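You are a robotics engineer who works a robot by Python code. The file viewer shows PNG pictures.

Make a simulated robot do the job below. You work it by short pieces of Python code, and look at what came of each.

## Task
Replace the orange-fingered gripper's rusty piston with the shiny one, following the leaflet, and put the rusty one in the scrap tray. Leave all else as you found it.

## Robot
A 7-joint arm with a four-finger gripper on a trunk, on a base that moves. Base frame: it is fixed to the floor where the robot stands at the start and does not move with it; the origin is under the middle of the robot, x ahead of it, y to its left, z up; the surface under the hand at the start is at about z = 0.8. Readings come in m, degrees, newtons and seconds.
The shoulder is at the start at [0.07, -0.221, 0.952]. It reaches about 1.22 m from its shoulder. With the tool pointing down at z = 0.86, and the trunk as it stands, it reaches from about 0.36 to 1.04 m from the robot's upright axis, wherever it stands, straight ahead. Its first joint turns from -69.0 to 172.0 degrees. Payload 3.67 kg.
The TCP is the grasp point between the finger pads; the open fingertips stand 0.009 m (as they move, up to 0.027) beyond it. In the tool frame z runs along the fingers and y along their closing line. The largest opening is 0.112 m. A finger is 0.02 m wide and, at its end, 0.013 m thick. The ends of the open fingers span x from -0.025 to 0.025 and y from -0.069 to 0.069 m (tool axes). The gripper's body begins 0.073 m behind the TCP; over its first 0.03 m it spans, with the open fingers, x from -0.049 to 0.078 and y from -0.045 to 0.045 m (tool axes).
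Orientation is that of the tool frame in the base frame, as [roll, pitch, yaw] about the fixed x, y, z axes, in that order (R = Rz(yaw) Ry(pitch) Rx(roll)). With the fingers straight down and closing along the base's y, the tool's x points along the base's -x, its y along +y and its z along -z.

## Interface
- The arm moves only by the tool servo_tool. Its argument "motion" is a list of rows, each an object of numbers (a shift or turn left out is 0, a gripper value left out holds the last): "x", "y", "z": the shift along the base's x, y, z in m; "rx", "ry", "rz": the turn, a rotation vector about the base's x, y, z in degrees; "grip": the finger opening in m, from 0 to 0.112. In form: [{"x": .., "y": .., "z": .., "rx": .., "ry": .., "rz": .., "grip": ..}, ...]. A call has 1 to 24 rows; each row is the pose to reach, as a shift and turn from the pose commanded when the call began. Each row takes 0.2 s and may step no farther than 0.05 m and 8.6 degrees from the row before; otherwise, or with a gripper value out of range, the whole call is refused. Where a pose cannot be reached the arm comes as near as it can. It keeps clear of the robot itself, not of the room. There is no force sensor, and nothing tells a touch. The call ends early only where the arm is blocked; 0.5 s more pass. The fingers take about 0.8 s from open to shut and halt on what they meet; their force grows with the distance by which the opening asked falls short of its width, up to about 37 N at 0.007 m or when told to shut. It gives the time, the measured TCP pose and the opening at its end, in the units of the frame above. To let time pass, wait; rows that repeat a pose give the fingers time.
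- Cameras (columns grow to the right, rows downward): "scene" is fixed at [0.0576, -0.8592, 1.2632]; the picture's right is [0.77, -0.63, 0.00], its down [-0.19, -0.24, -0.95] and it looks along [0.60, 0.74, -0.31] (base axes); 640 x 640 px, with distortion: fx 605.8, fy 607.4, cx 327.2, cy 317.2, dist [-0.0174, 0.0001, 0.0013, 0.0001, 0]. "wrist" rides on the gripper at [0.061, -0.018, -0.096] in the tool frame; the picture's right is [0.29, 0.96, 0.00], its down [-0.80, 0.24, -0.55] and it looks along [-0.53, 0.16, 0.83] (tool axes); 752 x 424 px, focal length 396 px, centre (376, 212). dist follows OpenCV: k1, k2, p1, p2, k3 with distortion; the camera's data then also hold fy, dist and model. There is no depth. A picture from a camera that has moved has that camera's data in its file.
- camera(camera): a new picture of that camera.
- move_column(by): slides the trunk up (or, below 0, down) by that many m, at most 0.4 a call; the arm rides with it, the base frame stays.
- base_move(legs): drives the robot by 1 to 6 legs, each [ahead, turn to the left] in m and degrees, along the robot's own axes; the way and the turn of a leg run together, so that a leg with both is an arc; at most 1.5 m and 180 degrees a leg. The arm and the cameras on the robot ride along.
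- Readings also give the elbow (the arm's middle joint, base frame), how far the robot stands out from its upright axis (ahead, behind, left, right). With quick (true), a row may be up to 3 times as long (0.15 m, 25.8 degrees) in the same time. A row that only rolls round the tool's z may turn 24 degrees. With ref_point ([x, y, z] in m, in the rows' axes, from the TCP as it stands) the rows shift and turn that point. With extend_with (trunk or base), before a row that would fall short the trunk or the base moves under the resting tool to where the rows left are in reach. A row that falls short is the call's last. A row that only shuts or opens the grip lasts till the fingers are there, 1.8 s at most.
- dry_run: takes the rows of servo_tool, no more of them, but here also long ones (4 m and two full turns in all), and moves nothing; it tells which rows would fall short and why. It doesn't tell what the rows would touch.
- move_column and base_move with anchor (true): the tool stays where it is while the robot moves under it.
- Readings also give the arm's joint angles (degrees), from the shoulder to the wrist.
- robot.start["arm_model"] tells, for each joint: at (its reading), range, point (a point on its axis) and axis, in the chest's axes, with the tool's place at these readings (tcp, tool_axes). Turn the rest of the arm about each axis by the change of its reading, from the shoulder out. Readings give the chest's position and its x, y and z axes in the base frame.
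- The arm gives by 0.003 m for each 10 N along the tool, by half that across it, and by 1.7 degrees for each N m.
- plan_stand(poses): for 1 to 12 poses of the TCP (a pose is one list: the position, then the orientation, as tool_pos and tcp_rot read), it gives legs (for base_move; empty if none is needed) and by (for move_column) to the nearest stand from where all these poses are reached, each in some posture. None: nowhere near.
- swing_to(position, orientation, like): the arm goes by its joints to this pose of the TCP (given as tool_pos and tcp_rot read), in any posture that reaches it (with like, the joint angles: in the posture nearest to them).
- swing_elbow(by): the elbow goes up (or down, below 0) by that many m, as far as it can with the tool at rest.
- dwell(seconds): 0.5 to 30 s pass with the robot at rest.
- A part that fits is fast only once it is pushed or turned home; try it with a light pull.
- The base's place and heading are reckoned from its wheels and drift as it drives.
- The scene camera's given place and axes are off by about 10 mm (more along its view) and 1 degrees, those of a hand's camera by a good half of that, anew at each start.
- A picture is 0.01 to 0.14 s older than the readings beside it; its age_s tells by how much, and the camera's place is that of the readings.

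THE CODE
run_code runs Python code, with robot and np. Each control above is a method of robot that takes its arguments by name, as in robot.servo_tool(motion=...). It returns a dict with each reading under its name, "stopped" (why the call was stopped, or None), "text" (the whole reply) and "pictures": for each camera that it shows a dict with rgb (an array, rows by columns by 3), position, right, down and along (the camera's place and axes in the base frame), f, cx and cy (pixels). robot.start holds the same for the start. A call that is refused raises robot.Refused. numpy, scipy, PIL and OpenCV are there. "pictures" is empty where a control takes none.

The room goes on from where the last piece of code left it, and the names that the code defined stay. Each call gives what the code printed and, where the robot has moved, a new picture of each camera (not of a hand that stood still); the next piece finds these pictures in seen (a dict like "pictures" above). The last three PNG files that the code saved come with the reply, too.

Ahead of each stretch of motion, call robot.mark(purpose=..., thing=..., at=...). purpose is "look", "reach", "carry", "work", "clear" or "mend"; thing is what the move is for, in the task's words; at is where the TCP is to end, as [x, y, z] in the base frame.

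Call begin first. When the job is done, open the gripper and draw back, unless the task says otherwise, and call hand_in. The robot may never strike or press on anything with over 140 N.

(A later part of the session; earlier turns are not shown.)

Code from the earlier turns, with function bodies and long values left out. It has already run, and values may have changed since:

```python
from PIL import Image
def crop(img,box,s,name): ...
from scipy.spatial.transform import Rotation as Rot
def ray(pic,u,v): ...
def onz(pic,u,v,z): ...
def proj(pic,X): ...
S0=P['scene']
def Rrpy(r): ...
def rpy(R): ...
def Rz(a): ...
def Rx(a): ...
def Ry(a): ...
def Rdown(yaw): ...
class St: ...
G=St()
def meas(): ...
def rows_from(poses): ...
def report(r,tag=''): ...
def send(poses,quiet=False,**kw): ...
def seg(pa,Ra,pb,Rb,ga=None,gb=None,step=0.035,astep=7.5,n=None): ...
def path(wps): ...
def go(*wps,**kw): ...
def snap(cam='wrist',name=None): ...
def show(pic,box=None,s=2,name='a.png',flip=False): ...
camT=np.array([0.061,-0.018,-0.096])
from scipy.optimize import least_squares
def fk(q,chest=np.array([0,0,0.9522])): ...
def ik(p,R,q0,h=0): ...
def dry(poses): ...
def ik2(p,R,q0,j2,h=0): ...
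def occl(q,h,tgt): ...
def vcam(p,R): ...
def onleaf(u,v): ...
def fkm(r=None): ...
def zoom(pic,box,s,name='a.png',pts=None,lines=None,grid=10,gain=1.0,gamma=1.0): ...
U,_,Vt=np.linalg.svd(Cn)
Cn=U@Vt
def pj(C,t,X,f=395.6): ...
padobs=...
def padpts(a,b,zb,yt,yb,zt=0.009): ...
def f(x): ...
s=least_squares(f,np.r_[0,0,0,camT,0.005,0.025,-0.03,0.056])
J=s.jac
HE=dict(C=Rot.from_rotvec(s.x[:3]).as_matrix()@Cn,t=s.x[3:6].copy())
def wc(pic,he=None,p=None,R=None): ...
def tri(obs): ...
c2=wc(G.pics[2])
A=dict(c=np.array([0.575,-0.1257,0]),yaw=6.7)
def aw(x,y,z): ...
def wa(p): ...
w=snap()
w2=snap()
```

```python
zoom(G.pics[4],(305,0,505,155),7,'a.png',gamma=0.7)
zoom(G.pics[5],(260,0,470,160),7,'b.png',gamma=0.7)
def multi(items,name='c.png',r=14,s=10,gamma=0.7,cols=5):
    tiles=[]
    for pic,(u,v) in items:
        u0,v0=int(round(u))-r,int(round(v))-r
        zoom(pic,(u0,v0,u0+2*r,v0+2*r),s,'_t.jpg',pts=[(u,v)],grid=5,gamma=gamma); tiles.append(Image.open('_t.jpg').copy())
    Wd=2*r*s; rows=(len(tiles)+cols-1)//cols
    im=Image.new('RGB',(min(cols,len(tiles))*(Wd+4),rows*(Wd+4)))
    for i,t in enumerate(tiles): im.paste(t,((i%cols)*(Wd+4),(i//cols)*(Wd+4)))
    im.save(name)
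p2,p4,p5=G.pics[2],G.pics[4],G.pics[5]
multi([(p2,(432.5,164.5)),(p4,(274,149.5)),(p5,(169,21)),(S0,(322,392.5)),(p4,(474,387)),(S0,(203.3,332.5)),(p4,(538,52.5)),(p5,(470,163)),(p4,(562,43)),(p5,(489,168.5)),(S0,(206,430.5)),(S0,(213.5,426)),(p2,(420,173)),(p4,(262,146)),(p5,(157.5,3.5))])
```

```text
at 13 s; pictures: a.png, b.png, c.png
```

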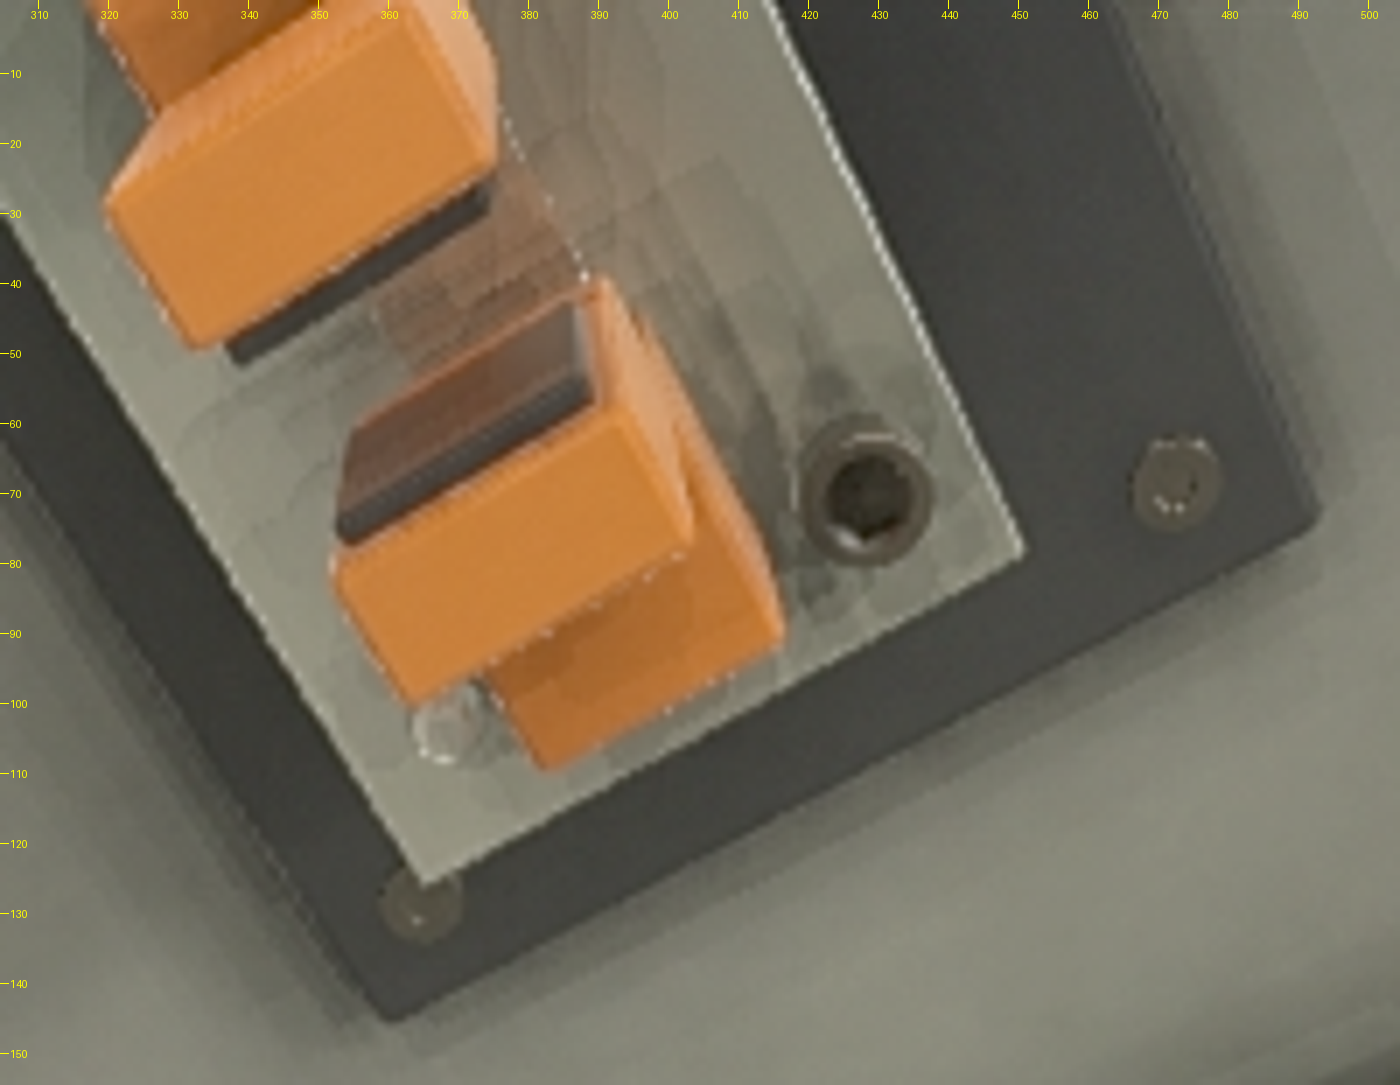

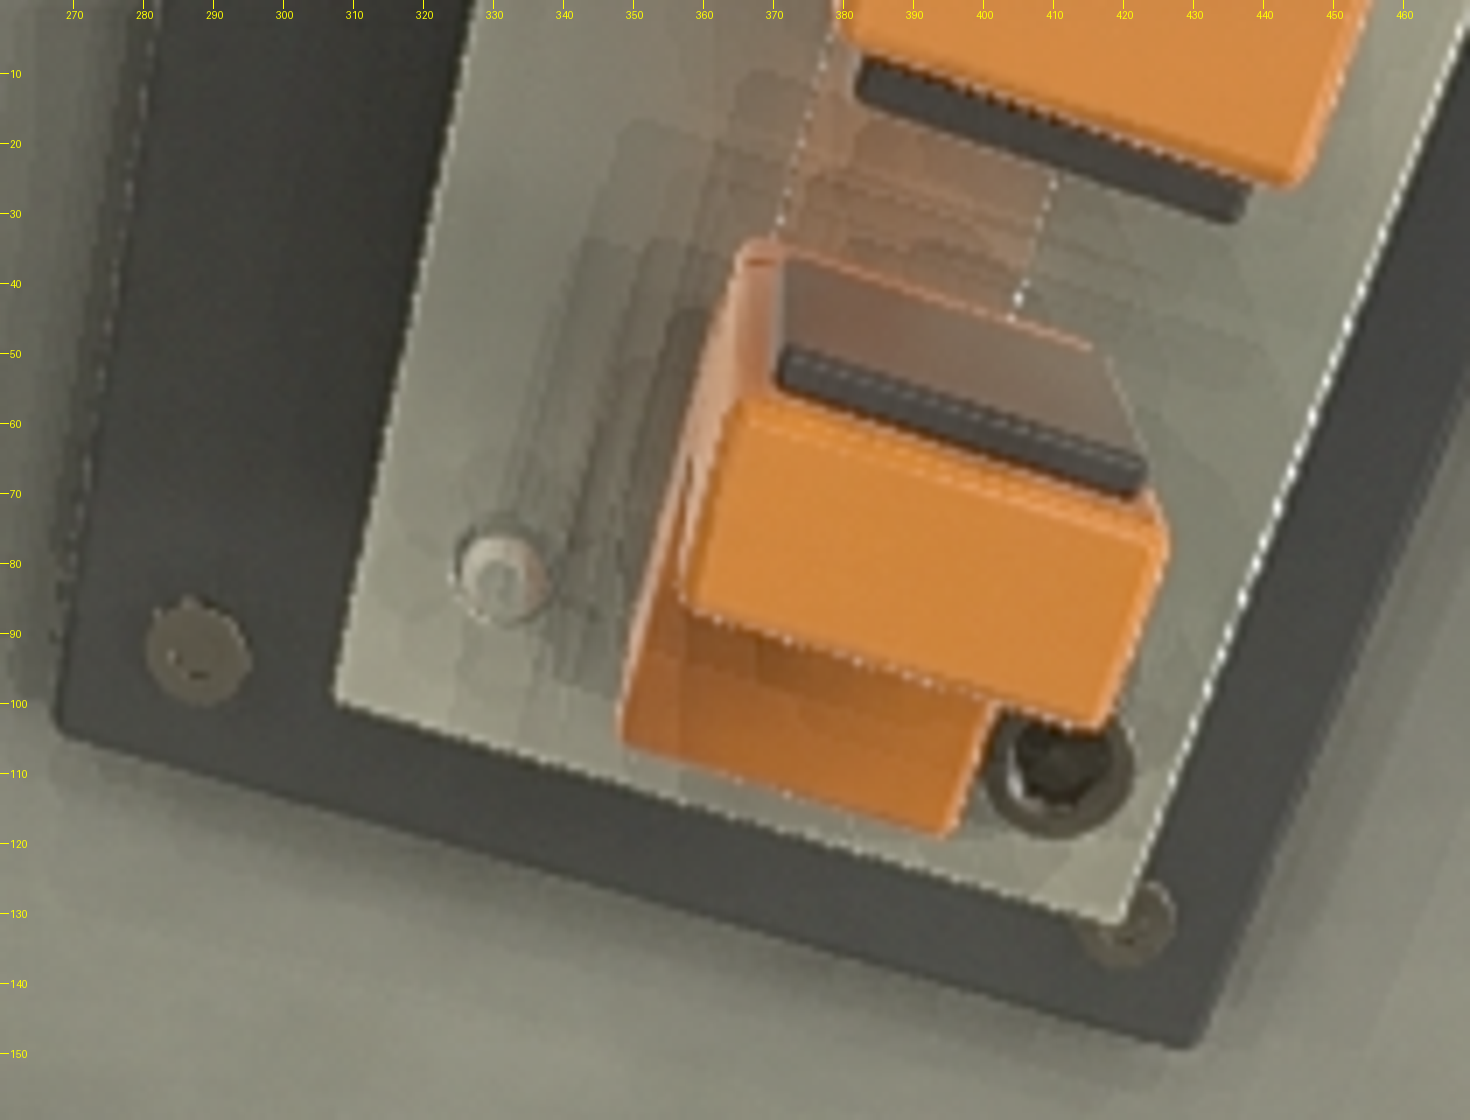

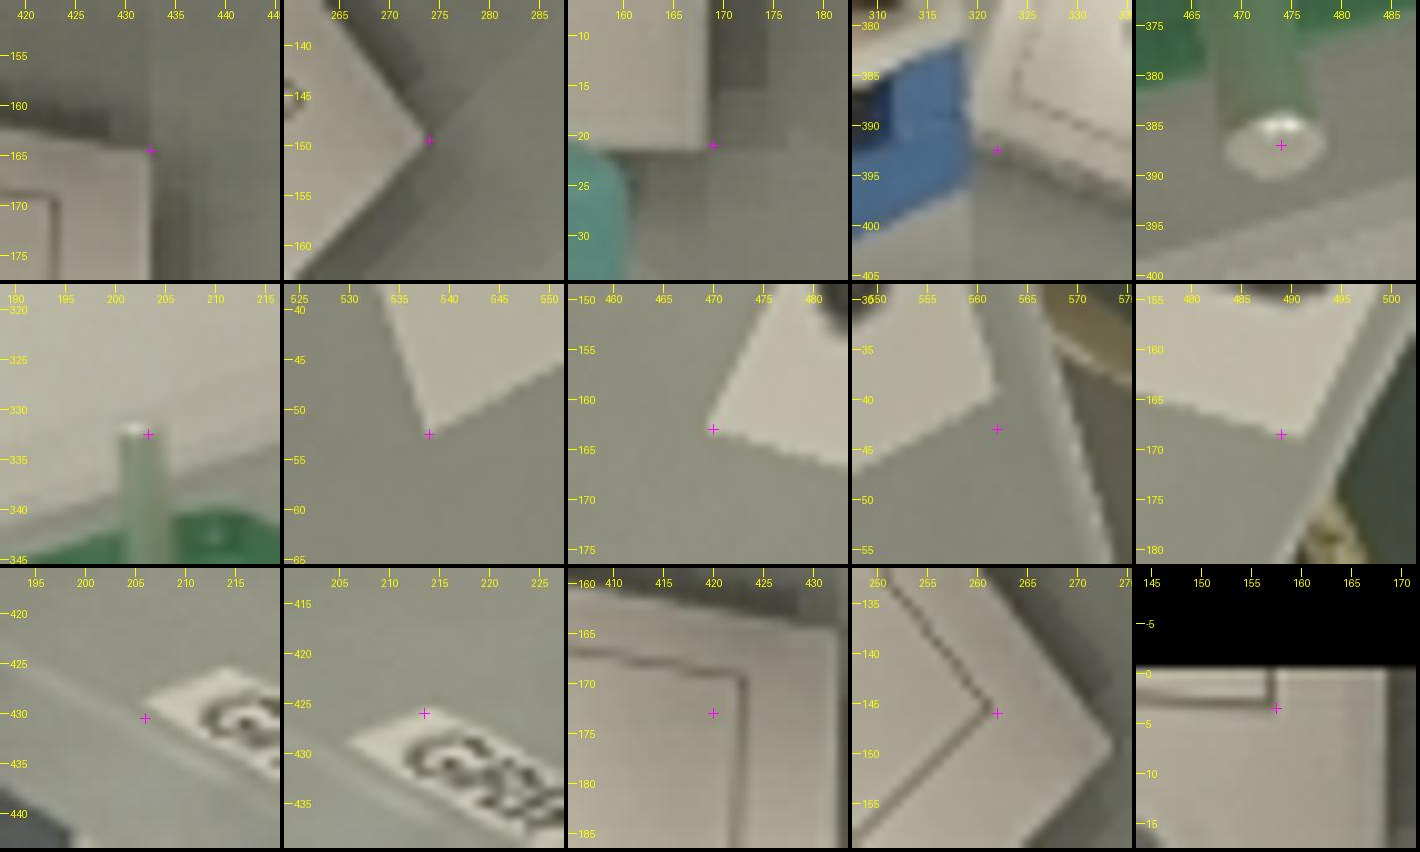

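```python
OBS={ # name: {pic id or 'S': (u,v)}
'screwA':{2:(478.7,26.3),4:(428.2,71.2),5:(410.7,109.6),'S':(266.4,370.3)},
'screwB':{2:(362.5,67.3),'S':(310,374.3)},
'dowelL':{2:(460.3,84.5),4:(368.2,103.8),5:(330.7,82.7)},
'covFL':{2:(499.3,13.5),4:(451.3,78.5),5:(419.7,131.7),'S':(258.3,372.8)},
'covBL':{2:(472.3,98.7),4:(365.2,126.3),5:(306.8,100.2)},
'covBR':{2:(343.3,75.5),'S':(318.8,378)},
'boltBL':{2:(477.5,96.5),4:(364.7,128.5),5:(287.7,92.7)},
'boltFL':{4:(472.5,68.8),5:(420.3,131.3),'S':(242.5,412)},
'boltBR':{2:(316,66.5),'S':(338.3,419.7)},
'plBL':{2:(484.8,110.7),4:(360,146.3),5:(266.8,104.5)},
'plFL':{4:(493.7,73.7),5:(430.2,150),'S':(232.7,414)},
'plBR':{2:(300.7,77.8),'S':(348.5,421.5)},
'leafc':{2:(432.5,164.5),4:(273.8,149.6),5:(168.4,21.5)},
'leafi':{2:(423.1,169.3),4:(261.3,145.3),5:(157,3),'S':(323.5,387.3)},
'lab1':{4:(538,52.6),5:(469.2,163),'S':(214,425.2)},
'lab2':{4:(562.2,38.7),5:(490.4,169),'S':(205.4,428.7)},
'pistop':{4:(473.3,387),'S':(202.7,332)},
'oL_top_in_F':{2:(462.5,55),4:(393.5,58.5),5:(426.5,76.5)},
'oL_top_out_F':{4:(403.8,76.5),5:(417,104.5)},
'oL_top_out_B':{2:(453,91.7),4:(363.3,100.8),5:(356.5,86.5)},
'oL_base_out_F':{2:(481.3,48),4:(417,91),5:(395.3,119.5)},
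'oL_base_out_B':{2:(471.3,81.3),4:(382.7,110.3),5:(347.5,106)},
'oR_top_in_B':{2:(411,84.3),4:(332,50.3),5:(379,5.5)},
'oR_top_in_F':{2:(419.5,47.5),4:(375.8,23),5:(445.3,27)},
'oR_top_out_B':{2:(395.3,81.5),4:(319,29.5)},
}
SC=dict(S0); 
def sc_from(x):
    Rr=Rot.from_rotvec(x[:3]).as_matrix(); c={k:S0[k] for k in('f','fy','cx','cy','dist')}
    c['position']=S0['position']+x[3:6]
    for k in('right','down','along'): c[k]=Rr@S0[k]
    return c
def nompose(pic):
    if 'cp' not in pic or pic.get('usemeas'): return pic['tp'],pic['tR']
    return pic['cp'],pic['cR']
G.pics[1]['usemeas']=True
def BA(OBS,verbose=True,padw=0.7,sp=0.0006,sr=0.15,extra=None):
    global HE,SC,PTS
    ids=sorted({k for o in OBS.values() for k in o if k!='S'}); names=list(OBS)
    X0=[tri([((SC if k=='S' else wc(G.pics[k])),uv) for k,uv in OBS[n].items()])[0] for n in names]
    x0=np.r_[Rot.from_matrix(HE['C']@Cn.T).as_rotvec(),HE['t'],0.005,0.0247,-0.035,0.0575,np.zeros(6),np.zeros(6*len(ids)),np.ravel(X0)]
    idx={k:[i for i,n in enumerate(names) if k in OBS[n]] for k in ids+['S']}
    uv={k:np.array([OBS[names[i]][k] for i in idx[k]],float) for k in idx}
    def unpack(x):
        he=dict(C=Rot.from_rotvec(x[:3]).as_matrix()@Cn,t=x[3:6]); sc=sc_from(x[10:16]); d=x[16:16+6*len(ids)].reshape(-1,6); X=x[16+6*len(ids):].reshape(-1,3)
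        ps={}
        for j,k in enumerate(ids):
            p,R=nompose(G.pics[k]); ps[k]=(p+d[j,3:],Rot.from_rotvec(d[j,:3]).as_matrix()@R)
        return he,sc,d,X,ps
    def f(x):
        he,sc,d,X,ps=unpack(x); r=[]
        for k in ids: r.append((proj(wc(G.pics[k],he,*ps[k]),X[idx[k]])-uv[k]).ravel()/0.4)
        r.append((proj(sc,X[idx['S']])-uv['S']).ravel()/0.5)
        r.append((pj(he['C'],he['t'],padpts(x[6],x[7],x[8],0.056,x[9]))-padobs).ravel()*padw)
        r+= [np.degrees(x[10:13])/1,x[13:16]/0.012,np.degrees(d[:,:3]).ravel()/sr,d[:,3:].ravel()/sp]
        if extra: r.append(extra(dict(zip(names,X))))
        return np.concatenate(r)
    s=least_squares(f,x0,x_scale=0.001,loss='soft_l1',f_scale=2)
    he,sc,d,X,ps=unpack(s.x); HE=he; SC=sc; PTS=dict(zip(names,X))
    for k in ids: G.pics[k]['bp'],G.pics[k]['bR']=ps[k]
    print('HE',np.degrees(s.x[:3]),he['t'],'SC',np.degrees(s.x[10:13]),s.x[13:16],'cost',s.cost,len(s.fun)-len(s.x))
    if verbose:
        for j,k in enumerate(ids): print(k,np.round(np.degrees(d[j,:3]),2),np.round(d[j,3:]*1000,2))
        for i,n in enumerate(names):
            print(n,X[i],wa(X[i]),{k:np.round(proj(sc if k=='S' else wc(G.pics[k]),X[i])[0]-v,1).tolist() for k,v in OBS[n].items()})
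    return s
s_=BA(OBS)
```

```text
HE [-0.5518 -0.3771  0.0377] [ 0.0536 -0.0131 -0.0921] SC [0.6512 0.4925 0.2104] [ 0.0051 -0.0028 -0.0008] cost 102.5359367562812 83
2 [0.02 0.04 0.04] [-0.21 -0.01  0.18]
4 [ 0.   -0.05 -0.13] [ 0.16  0.49 -0.4 ]
5 [-0.02  0.01  0.07] [ 0.03 -0.47  0.21]
screwA [ 0.5519 -0.0957  0.8871] [-19.4765  32.4441   0.8871] {2: [0.6, 0.4], 4: [0.4, 0.0], 5: [0.1, -0.7], 'S': [0.2, -0.1]}
screwB [ 0.5941 -0.1557  0.8875] [ 15.5177 -32.0173   0.8875] {2: [0.0, -0.0], 'S': [0.1, -0.0]}
dowelL [ 0.5871 -0.0917  0.8841] [15.9751 32.393   0.8841] {2: [0.3, 0.0], 4: [-0.2, -0.1], 5: [0.1, -0.1]}
covFL [ 0.5422 -0.0862  0.8822] [-27.9859  43.0499   0.8822] {2: [-0.2, -0.2], 4: [-0.2, -0.1], 5: [-0.1, 0.4], 'S': [0.1, 0.0]}
covBL [ 0.594  -0.0797  0.8818] [24.2785 43.4448  0.8818] {2: [-0.0, 0.1], 4: [0.2, 0.1], 5: [0.0, -0.1]}
covBR [ 0.604  -0.1658  0.8818] [ 24.1366 -43.2572   0.8818] {2: [0.0, -0.0], 'S': [0.2, -0.1]}
boltBL [ 0.6077 -0.0531  0.8119] [40.9669 68.2526  0.8119] {2: [-0.6, -0.3], 4: [-0.0, -0.1], 5: [-0.2, 0.4]}
boltFL [ 0.5218 -0.0628  0.8105] [-45.5395  68.6918   0.8105] {4: [0.0, -0.1], 5: [-0.1, 0.0], 'S': [-0.1, -0.1]}
boltBR [ 0.6234 -0.1882  0.811 ] [ 40.7546 -67.7038   0.811 ] {2: [-0.1, 0.1], 'S': [-0.4, 0.1]}
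plBL [ 0.6175 -0.0406  0.8104] [52.173  79.5074  0.8104] {2: [0.1, -0.2], 4: [-0.2, 0.2], 5: [0.1, -0.1]}
plFL [ 0.5086 -0.0525  0.8073] [-57.4397  80.4442   0.8073] {4: [0.0, -0.0], 5: [-0.1, -0.1], 'S': [-0.3, -0.2]}
plBR [ 0.6368 -0.1986  0.8076] [ 52.8763 -79.6023   0.8076] {2: [0.0, -0.0], 'S': [0.0, -0.0]}
leafc [ 0.6806 -0.0641  0.808 ] [112.0756  48.8585   0.808 ] {2: [0.1, 0.3], 4: [0.1, -0.2], 5: [0.0, -0.0]}
leafi [ 0.6871 -0.0714  0.8092] [117.6689  40.8274   0.8092] {2: [-0.1, -0.1], 4: [0.0, -0.1], 5: [-0.1, 0.1], 'S': [-0.1, -0.0]}
lab1 [ 0.4745 -0.0508  0.7973] [-91.0736  86.1341   0.7973] {4: [0.0, -0.1], 5: [-0.1, 0.1], 'S': [0.1, 0.1]}
lab2 [ 0.4575 -0.053   0.7973] [-108.2342   85.8753    0.7973] {4: [-0.1, 0.4], 5: [0.5, -0.1], 'S': [0.1, 0.3]}
pistop [0.614  0.2429 0.85  ] [ 81.749  361.5662   0.85  ] {4: [-0.0, -0.0], 'S': [-0.0, -0.0]}
oL_top_in_F [ 0.5637 -0.1203  0.9378] [-10.6178   6.7038   0.9378] {2: [-15.9, -1.1], 4: [-0.6, 0.0], 5: [-0.1, 1.0]}
oL_top_out_F [ 0.5623 -0.1121  0.9368] [-10.9857  15.0239   0.9368] {4: [0.2, 0.5], 5: [0.1, -0.4]}
oL_top_out_B [ 0.5807 -0.1092  0.935 ] [ 7.6131 15.7118  0.935 ] {2: [-0.2, 0.1], 4: [0.2, 0.1], 5: [-0.0, -0.0]}
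oL_base_out_F [ 0.5601 -0.0954  0.9071] [-11.2485  31.8612   0.9071] {2: [0.3, 0.4], 4: [0.1, -0.4], 5: [-0.0, -0.0]}
oL_base_out_B [ 0.5787 -0.0927  0.9061] [ 7.5316 32.3017  0.9061] {2: [0.3, 0.0], 4: [-0.2, 0.0], 5: [0.1, -0.1]}
oR_top_in_B [ 0.5833 -0.1315  0.9358] [ 7.6011 -6.7166  0.9358] {2: [0.3, 0.4], 4: [0.5, -0.0], 5: [0.0, -0.3]}
oR_top_in_F [ 0.5649 -0.1338  0.9365] [-10.9876  -6.8976   0.9365] {2: [0.1, -0.1], 4: [-0.3, -0.3], 5: [-0.0, 0.2]}
oR_top_out_B [ 0.5856 -0.1392  0.9304] [  8.9149 -14.6668   0.9304] {2: [-0.0, 0.0], 4: [0.0, 0.0]}
at 13 s; pictures: none, as the robot has not moved
```

```python
OBS['oL_top_in_F'][2]=(446.3,52.3)
s_=BA(OBS,verbose=False)
print(PTS['covFL'],PTS['covBL'],PTS['covBR'])
cen=(PTS['covFL']+PTS['covBR'])/2; v=PTS['covBL']-PTS['covBR']; print(cen,np.degrees(np.arctan2(-v[0],v[1])))
v=PTS['boltBL']-PTS['boltBR']; print(np.degrees(np.arctan2(-v[0],v[1])))
A['c']=np.array([cen[0],cen[1],0]); A['yaw']=6.6
RA=Rdown(96.6)
go(dict(p=aw(0,35,0.945),R=RA,g=0.04,n=2),dict(p=aw(0,35,0.919),step=0.012))
w=snap()
go(dict(g=0.0,n=1))
w2=snap(); s=snap('scene')
show(w,None,2,'a.png'); show(w2,None,2,'b.png'); zoom(s,(220,270,350,420),7,'c.png',gamma=0.7)
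```

```text
HE [-0.5076 -0.4136  0.0619] [ 0.0537 -0.013  -0.0921] SC [0.6547 0.4449 0.2124] [ 0.0052 -0.0024 -0.0013] cost 21.886859199879844 83
[ 0.5423 -0.0863  0.8824] [ 0.5941 -0.0798  0.882 ] [ 0.6041 -0.1658  0.882 ]
[ 0.5732 -0.1261  0.8822] 6.617947654196703
6.5881136049350815
 t 13.9 pos [ 0.5682 -0.0912  0.9188] err(mm) [-1.   0.1 -0.2] roterr [-0.   0.   0.1] open 0.0395 J [131.2, 36.7, 54.2, 125.6, -67.0, -66.0, -23.1] 
pic 6 wrist
 t 14.7 pos [ 0.5683 -0.0912  0.9183] err(mm) [-0.9  0.1 -0.7] roterr [ 0.  -0.1  0.1] open 0.0193 J [131.2, 36.7, 54.2, 125.7, -67.0, -66.0, -23.0] 
pic 7 wrist
pic 8 scene
at 15 s; pictures: scene, wrist, a.png, b.png, c.png
```

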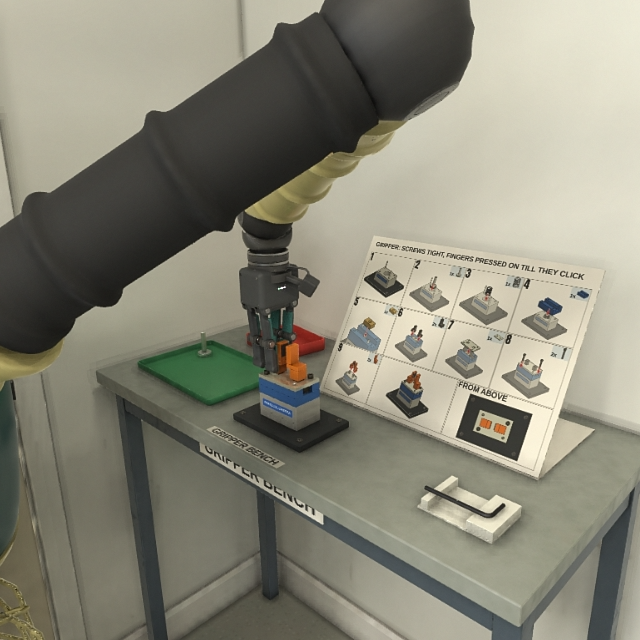

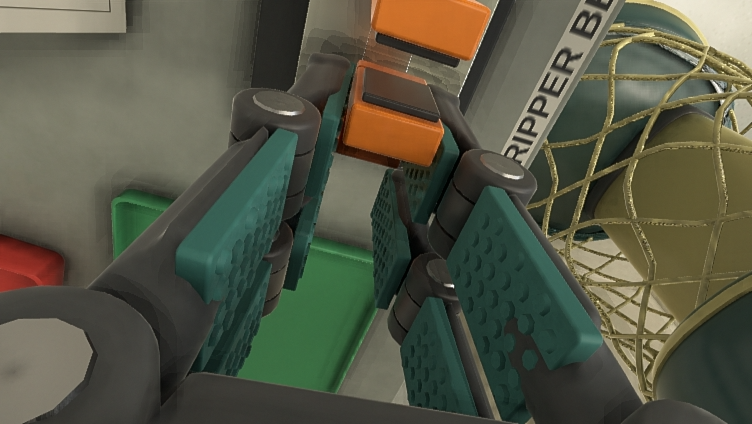

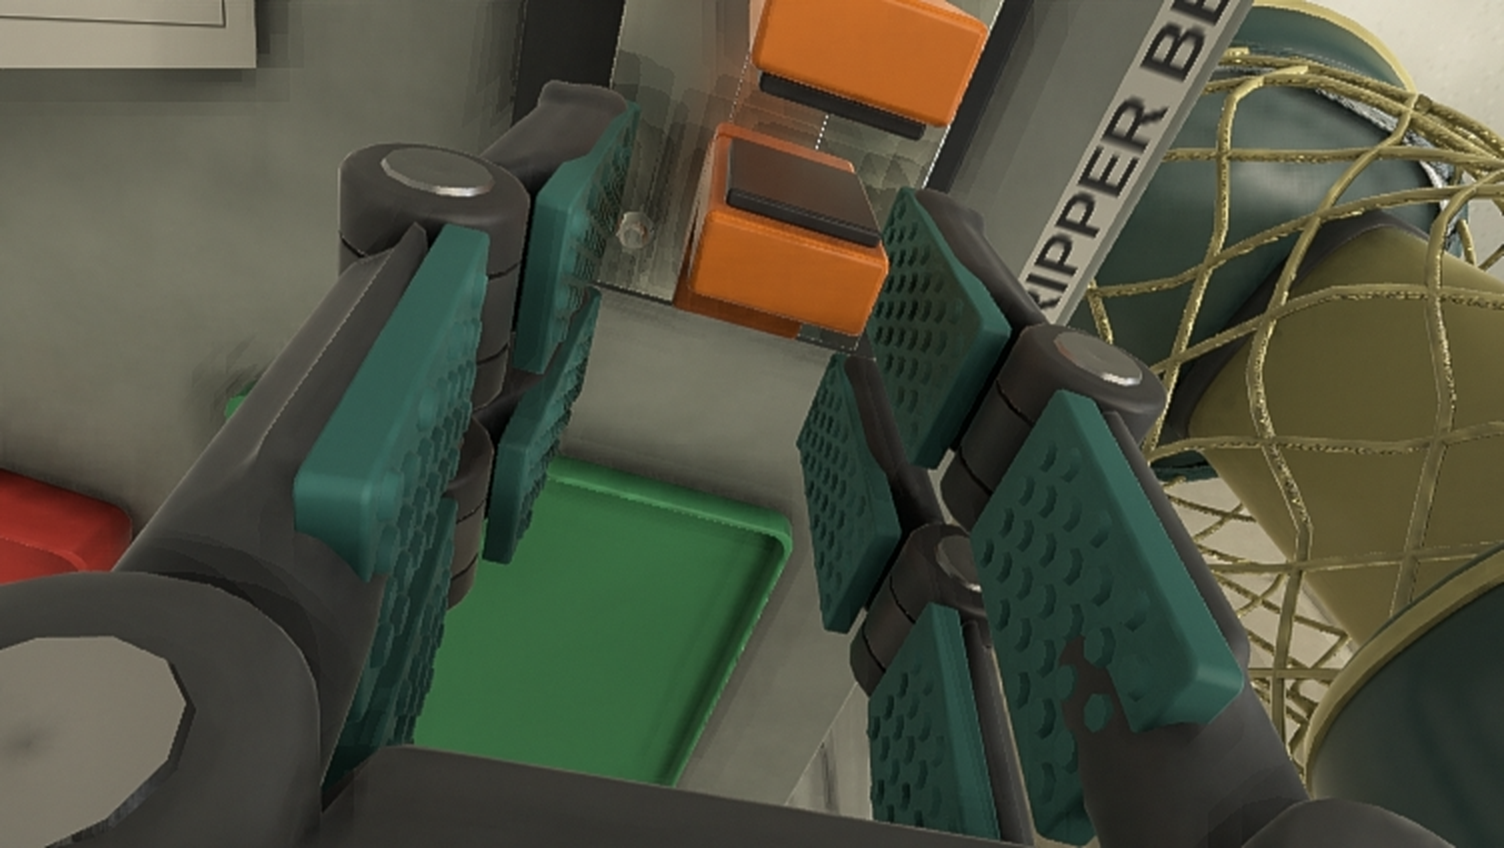

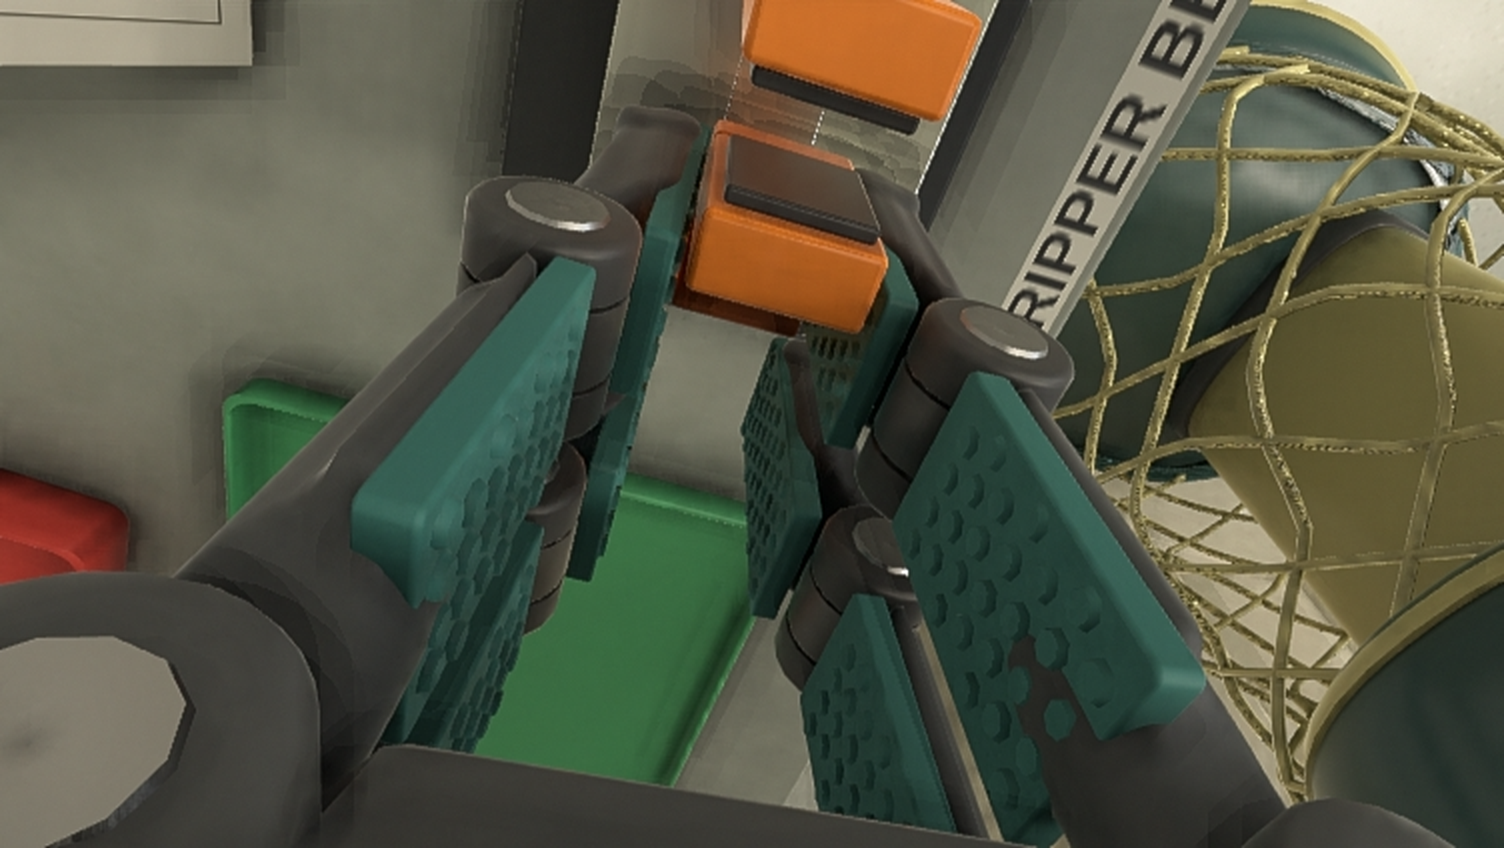

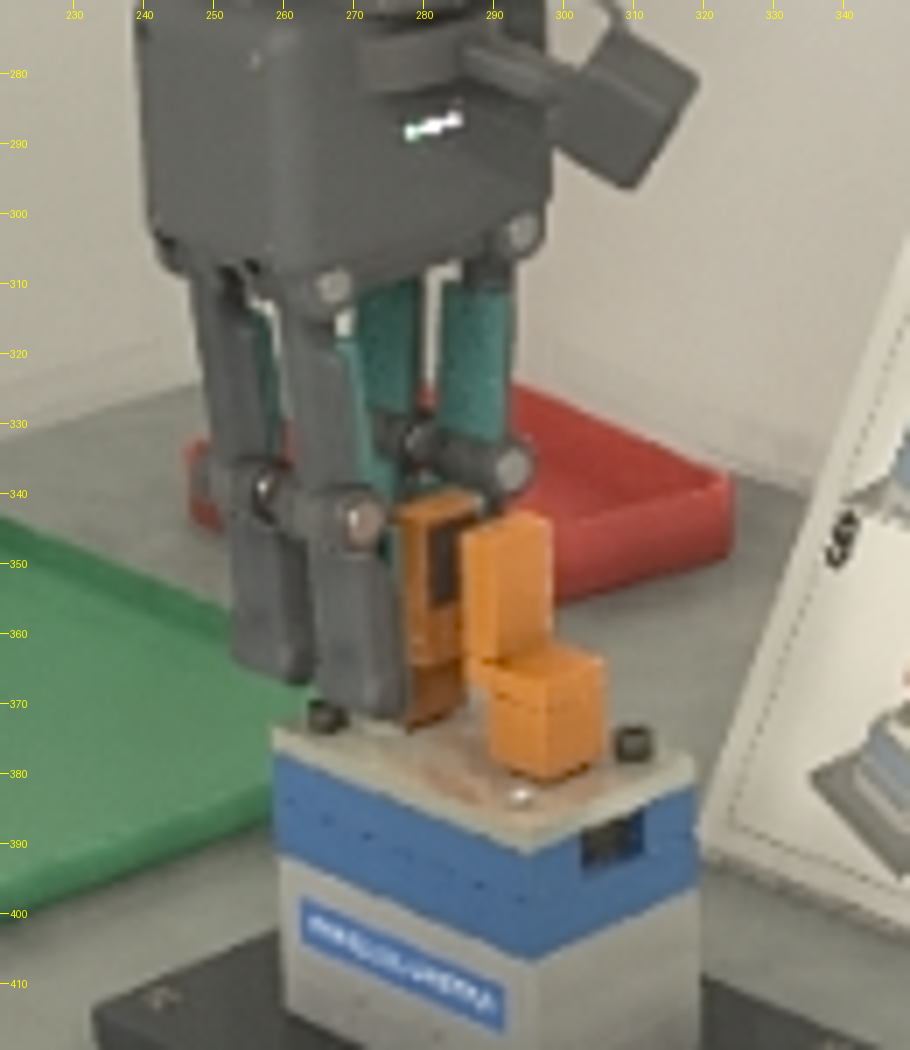

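```python
GR={}  # remembered grasp poses
GR['oL']=(G.p.copy(),G.R.copy())
robot.mark(purpose='work',thing='left orange finger: pull off',at=aw(0,35,0.953).tolist())
go(dict(p=aw(0,35,0.931),step=0.003))
w=snap(); show(w,None,2,'a.png')
s=snap('scene'); zoom(s,(220,270,350,420),7,'c.png',gamma=0.7)
```

```text
t 15.9 pos [ 0.5694 -0.0926  0.9314] err(mm) [ 0.2 -1.3  0.4] roterr [-0.   0.   0.1] open 0.0193 J [132.2, 36.9, 54.6, 125.3, -65.6, -66.9, -23.8] 
pic 9 wrist
pic 10 scene
at 16 s; pictures: scene, wrist, a.png, c.png
```

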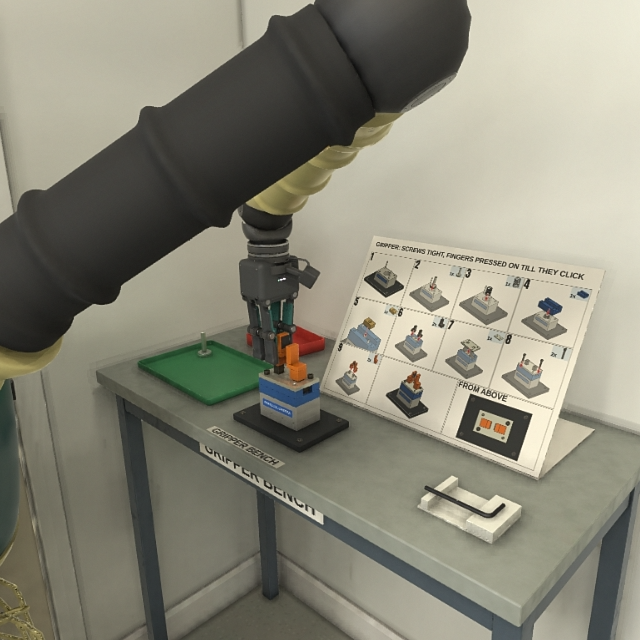

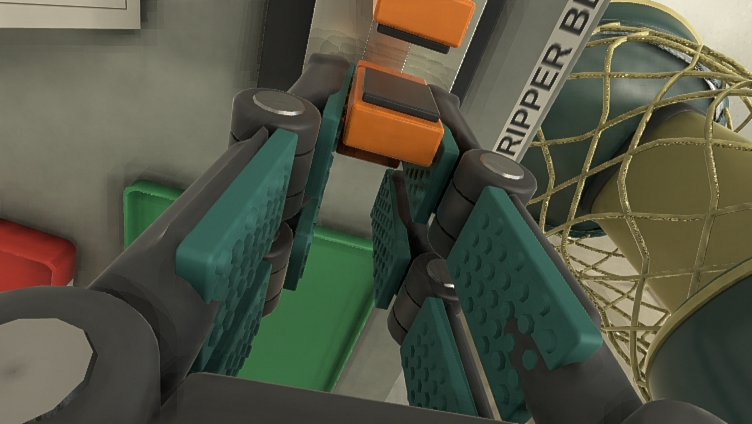

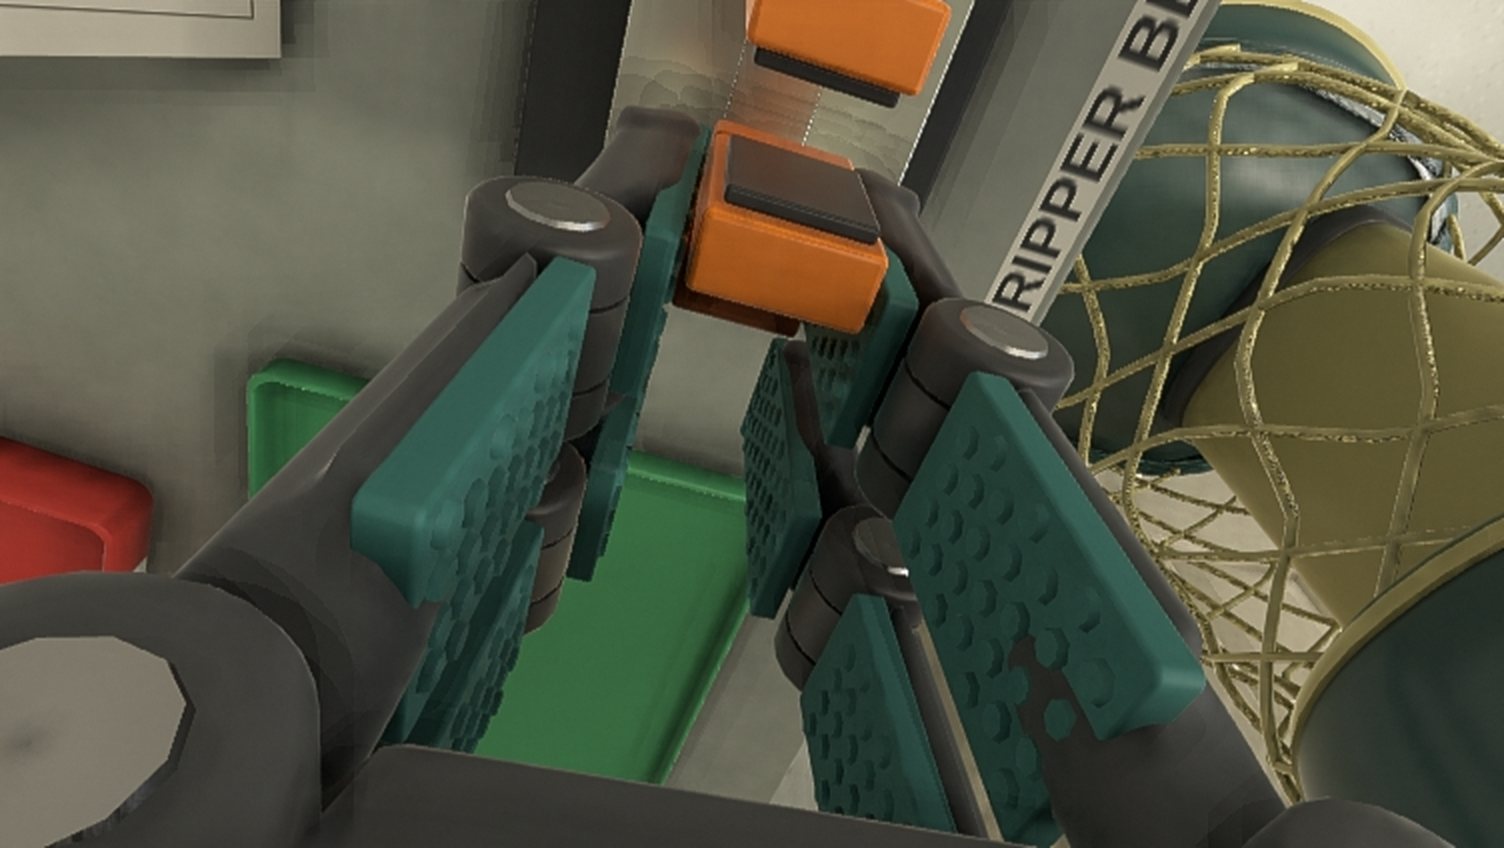

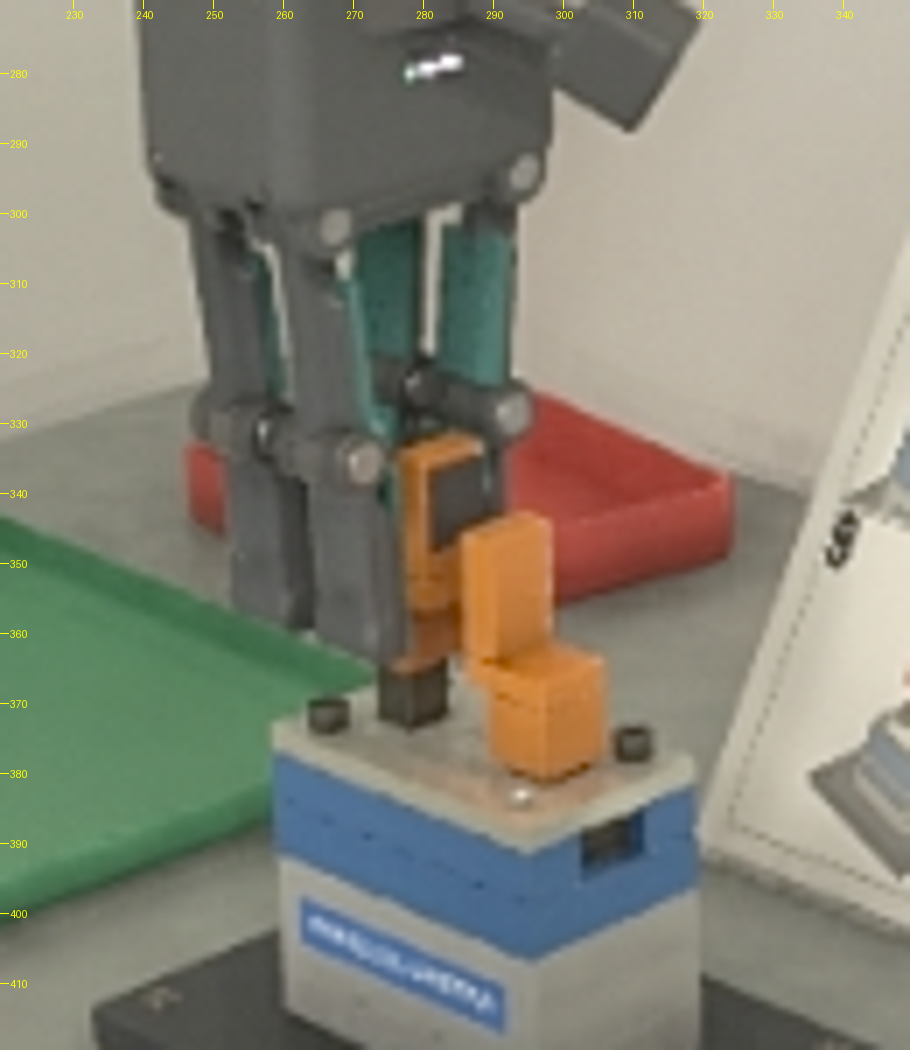

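```python
zoom(G.pics[5],(130,140,420,400),4.5,'a.png',gamma=0.7,grid=20)
zoom(G.pics[4],(220,140,570,410),4,'b.png',gamma=0.7,grid=20)
zoom(S0,(130,315,330,412),7,'c.png',gamma=0.7)
def az(c,u,v,z): return wa(onz(c,u,v,z))
def on_ax(c,u,v,ax):  # intersect with plane a_x = ax (mm)
    o,d=ray(c,u,v); n=Rz(A['yaw'])[:,0]; t=((aw(ax,0,0)-o)@n)/(d@n); return wa(o+d*t)
def on_ay(c,u,v,ay):
    o,d=ray(c,u,v); n=Rz(A['yaw'])[:,1]; t=((aw(0,ay,0)-o)@n)/(d@n); return wa(o+d*t)
print('orange bottom',on_ax(SC,296.5,380.3,-9.5),'cover top/bottom',on_ax(SC,294.7,387.8,-26),on_ax(SC,294.9,391.2,-26),'blue bottom',on_ax(SC,295.3,406.8,-26),'body bottom',on_ax(SC,296,430.7,-26))
print('plate',on_ax(SC,299,445.7,-55),on_ax(SC,299.2,452,-55))
```

```text
orange bottom [ -9.5    -29.4055   0.8854] cover top/bottom [-26.     -43.0341   0.8824] [-26.     -43.2405   0.8769] blue bottom [-26.     -43.0113   0.8507] body bottom [-26.     -42.8509   0.8099]
plate [-55.     -80.6694   0.8104] [-55.     -80.6812   0.7999]
at 16 s; pictures: a.png, b.png, c.png
```

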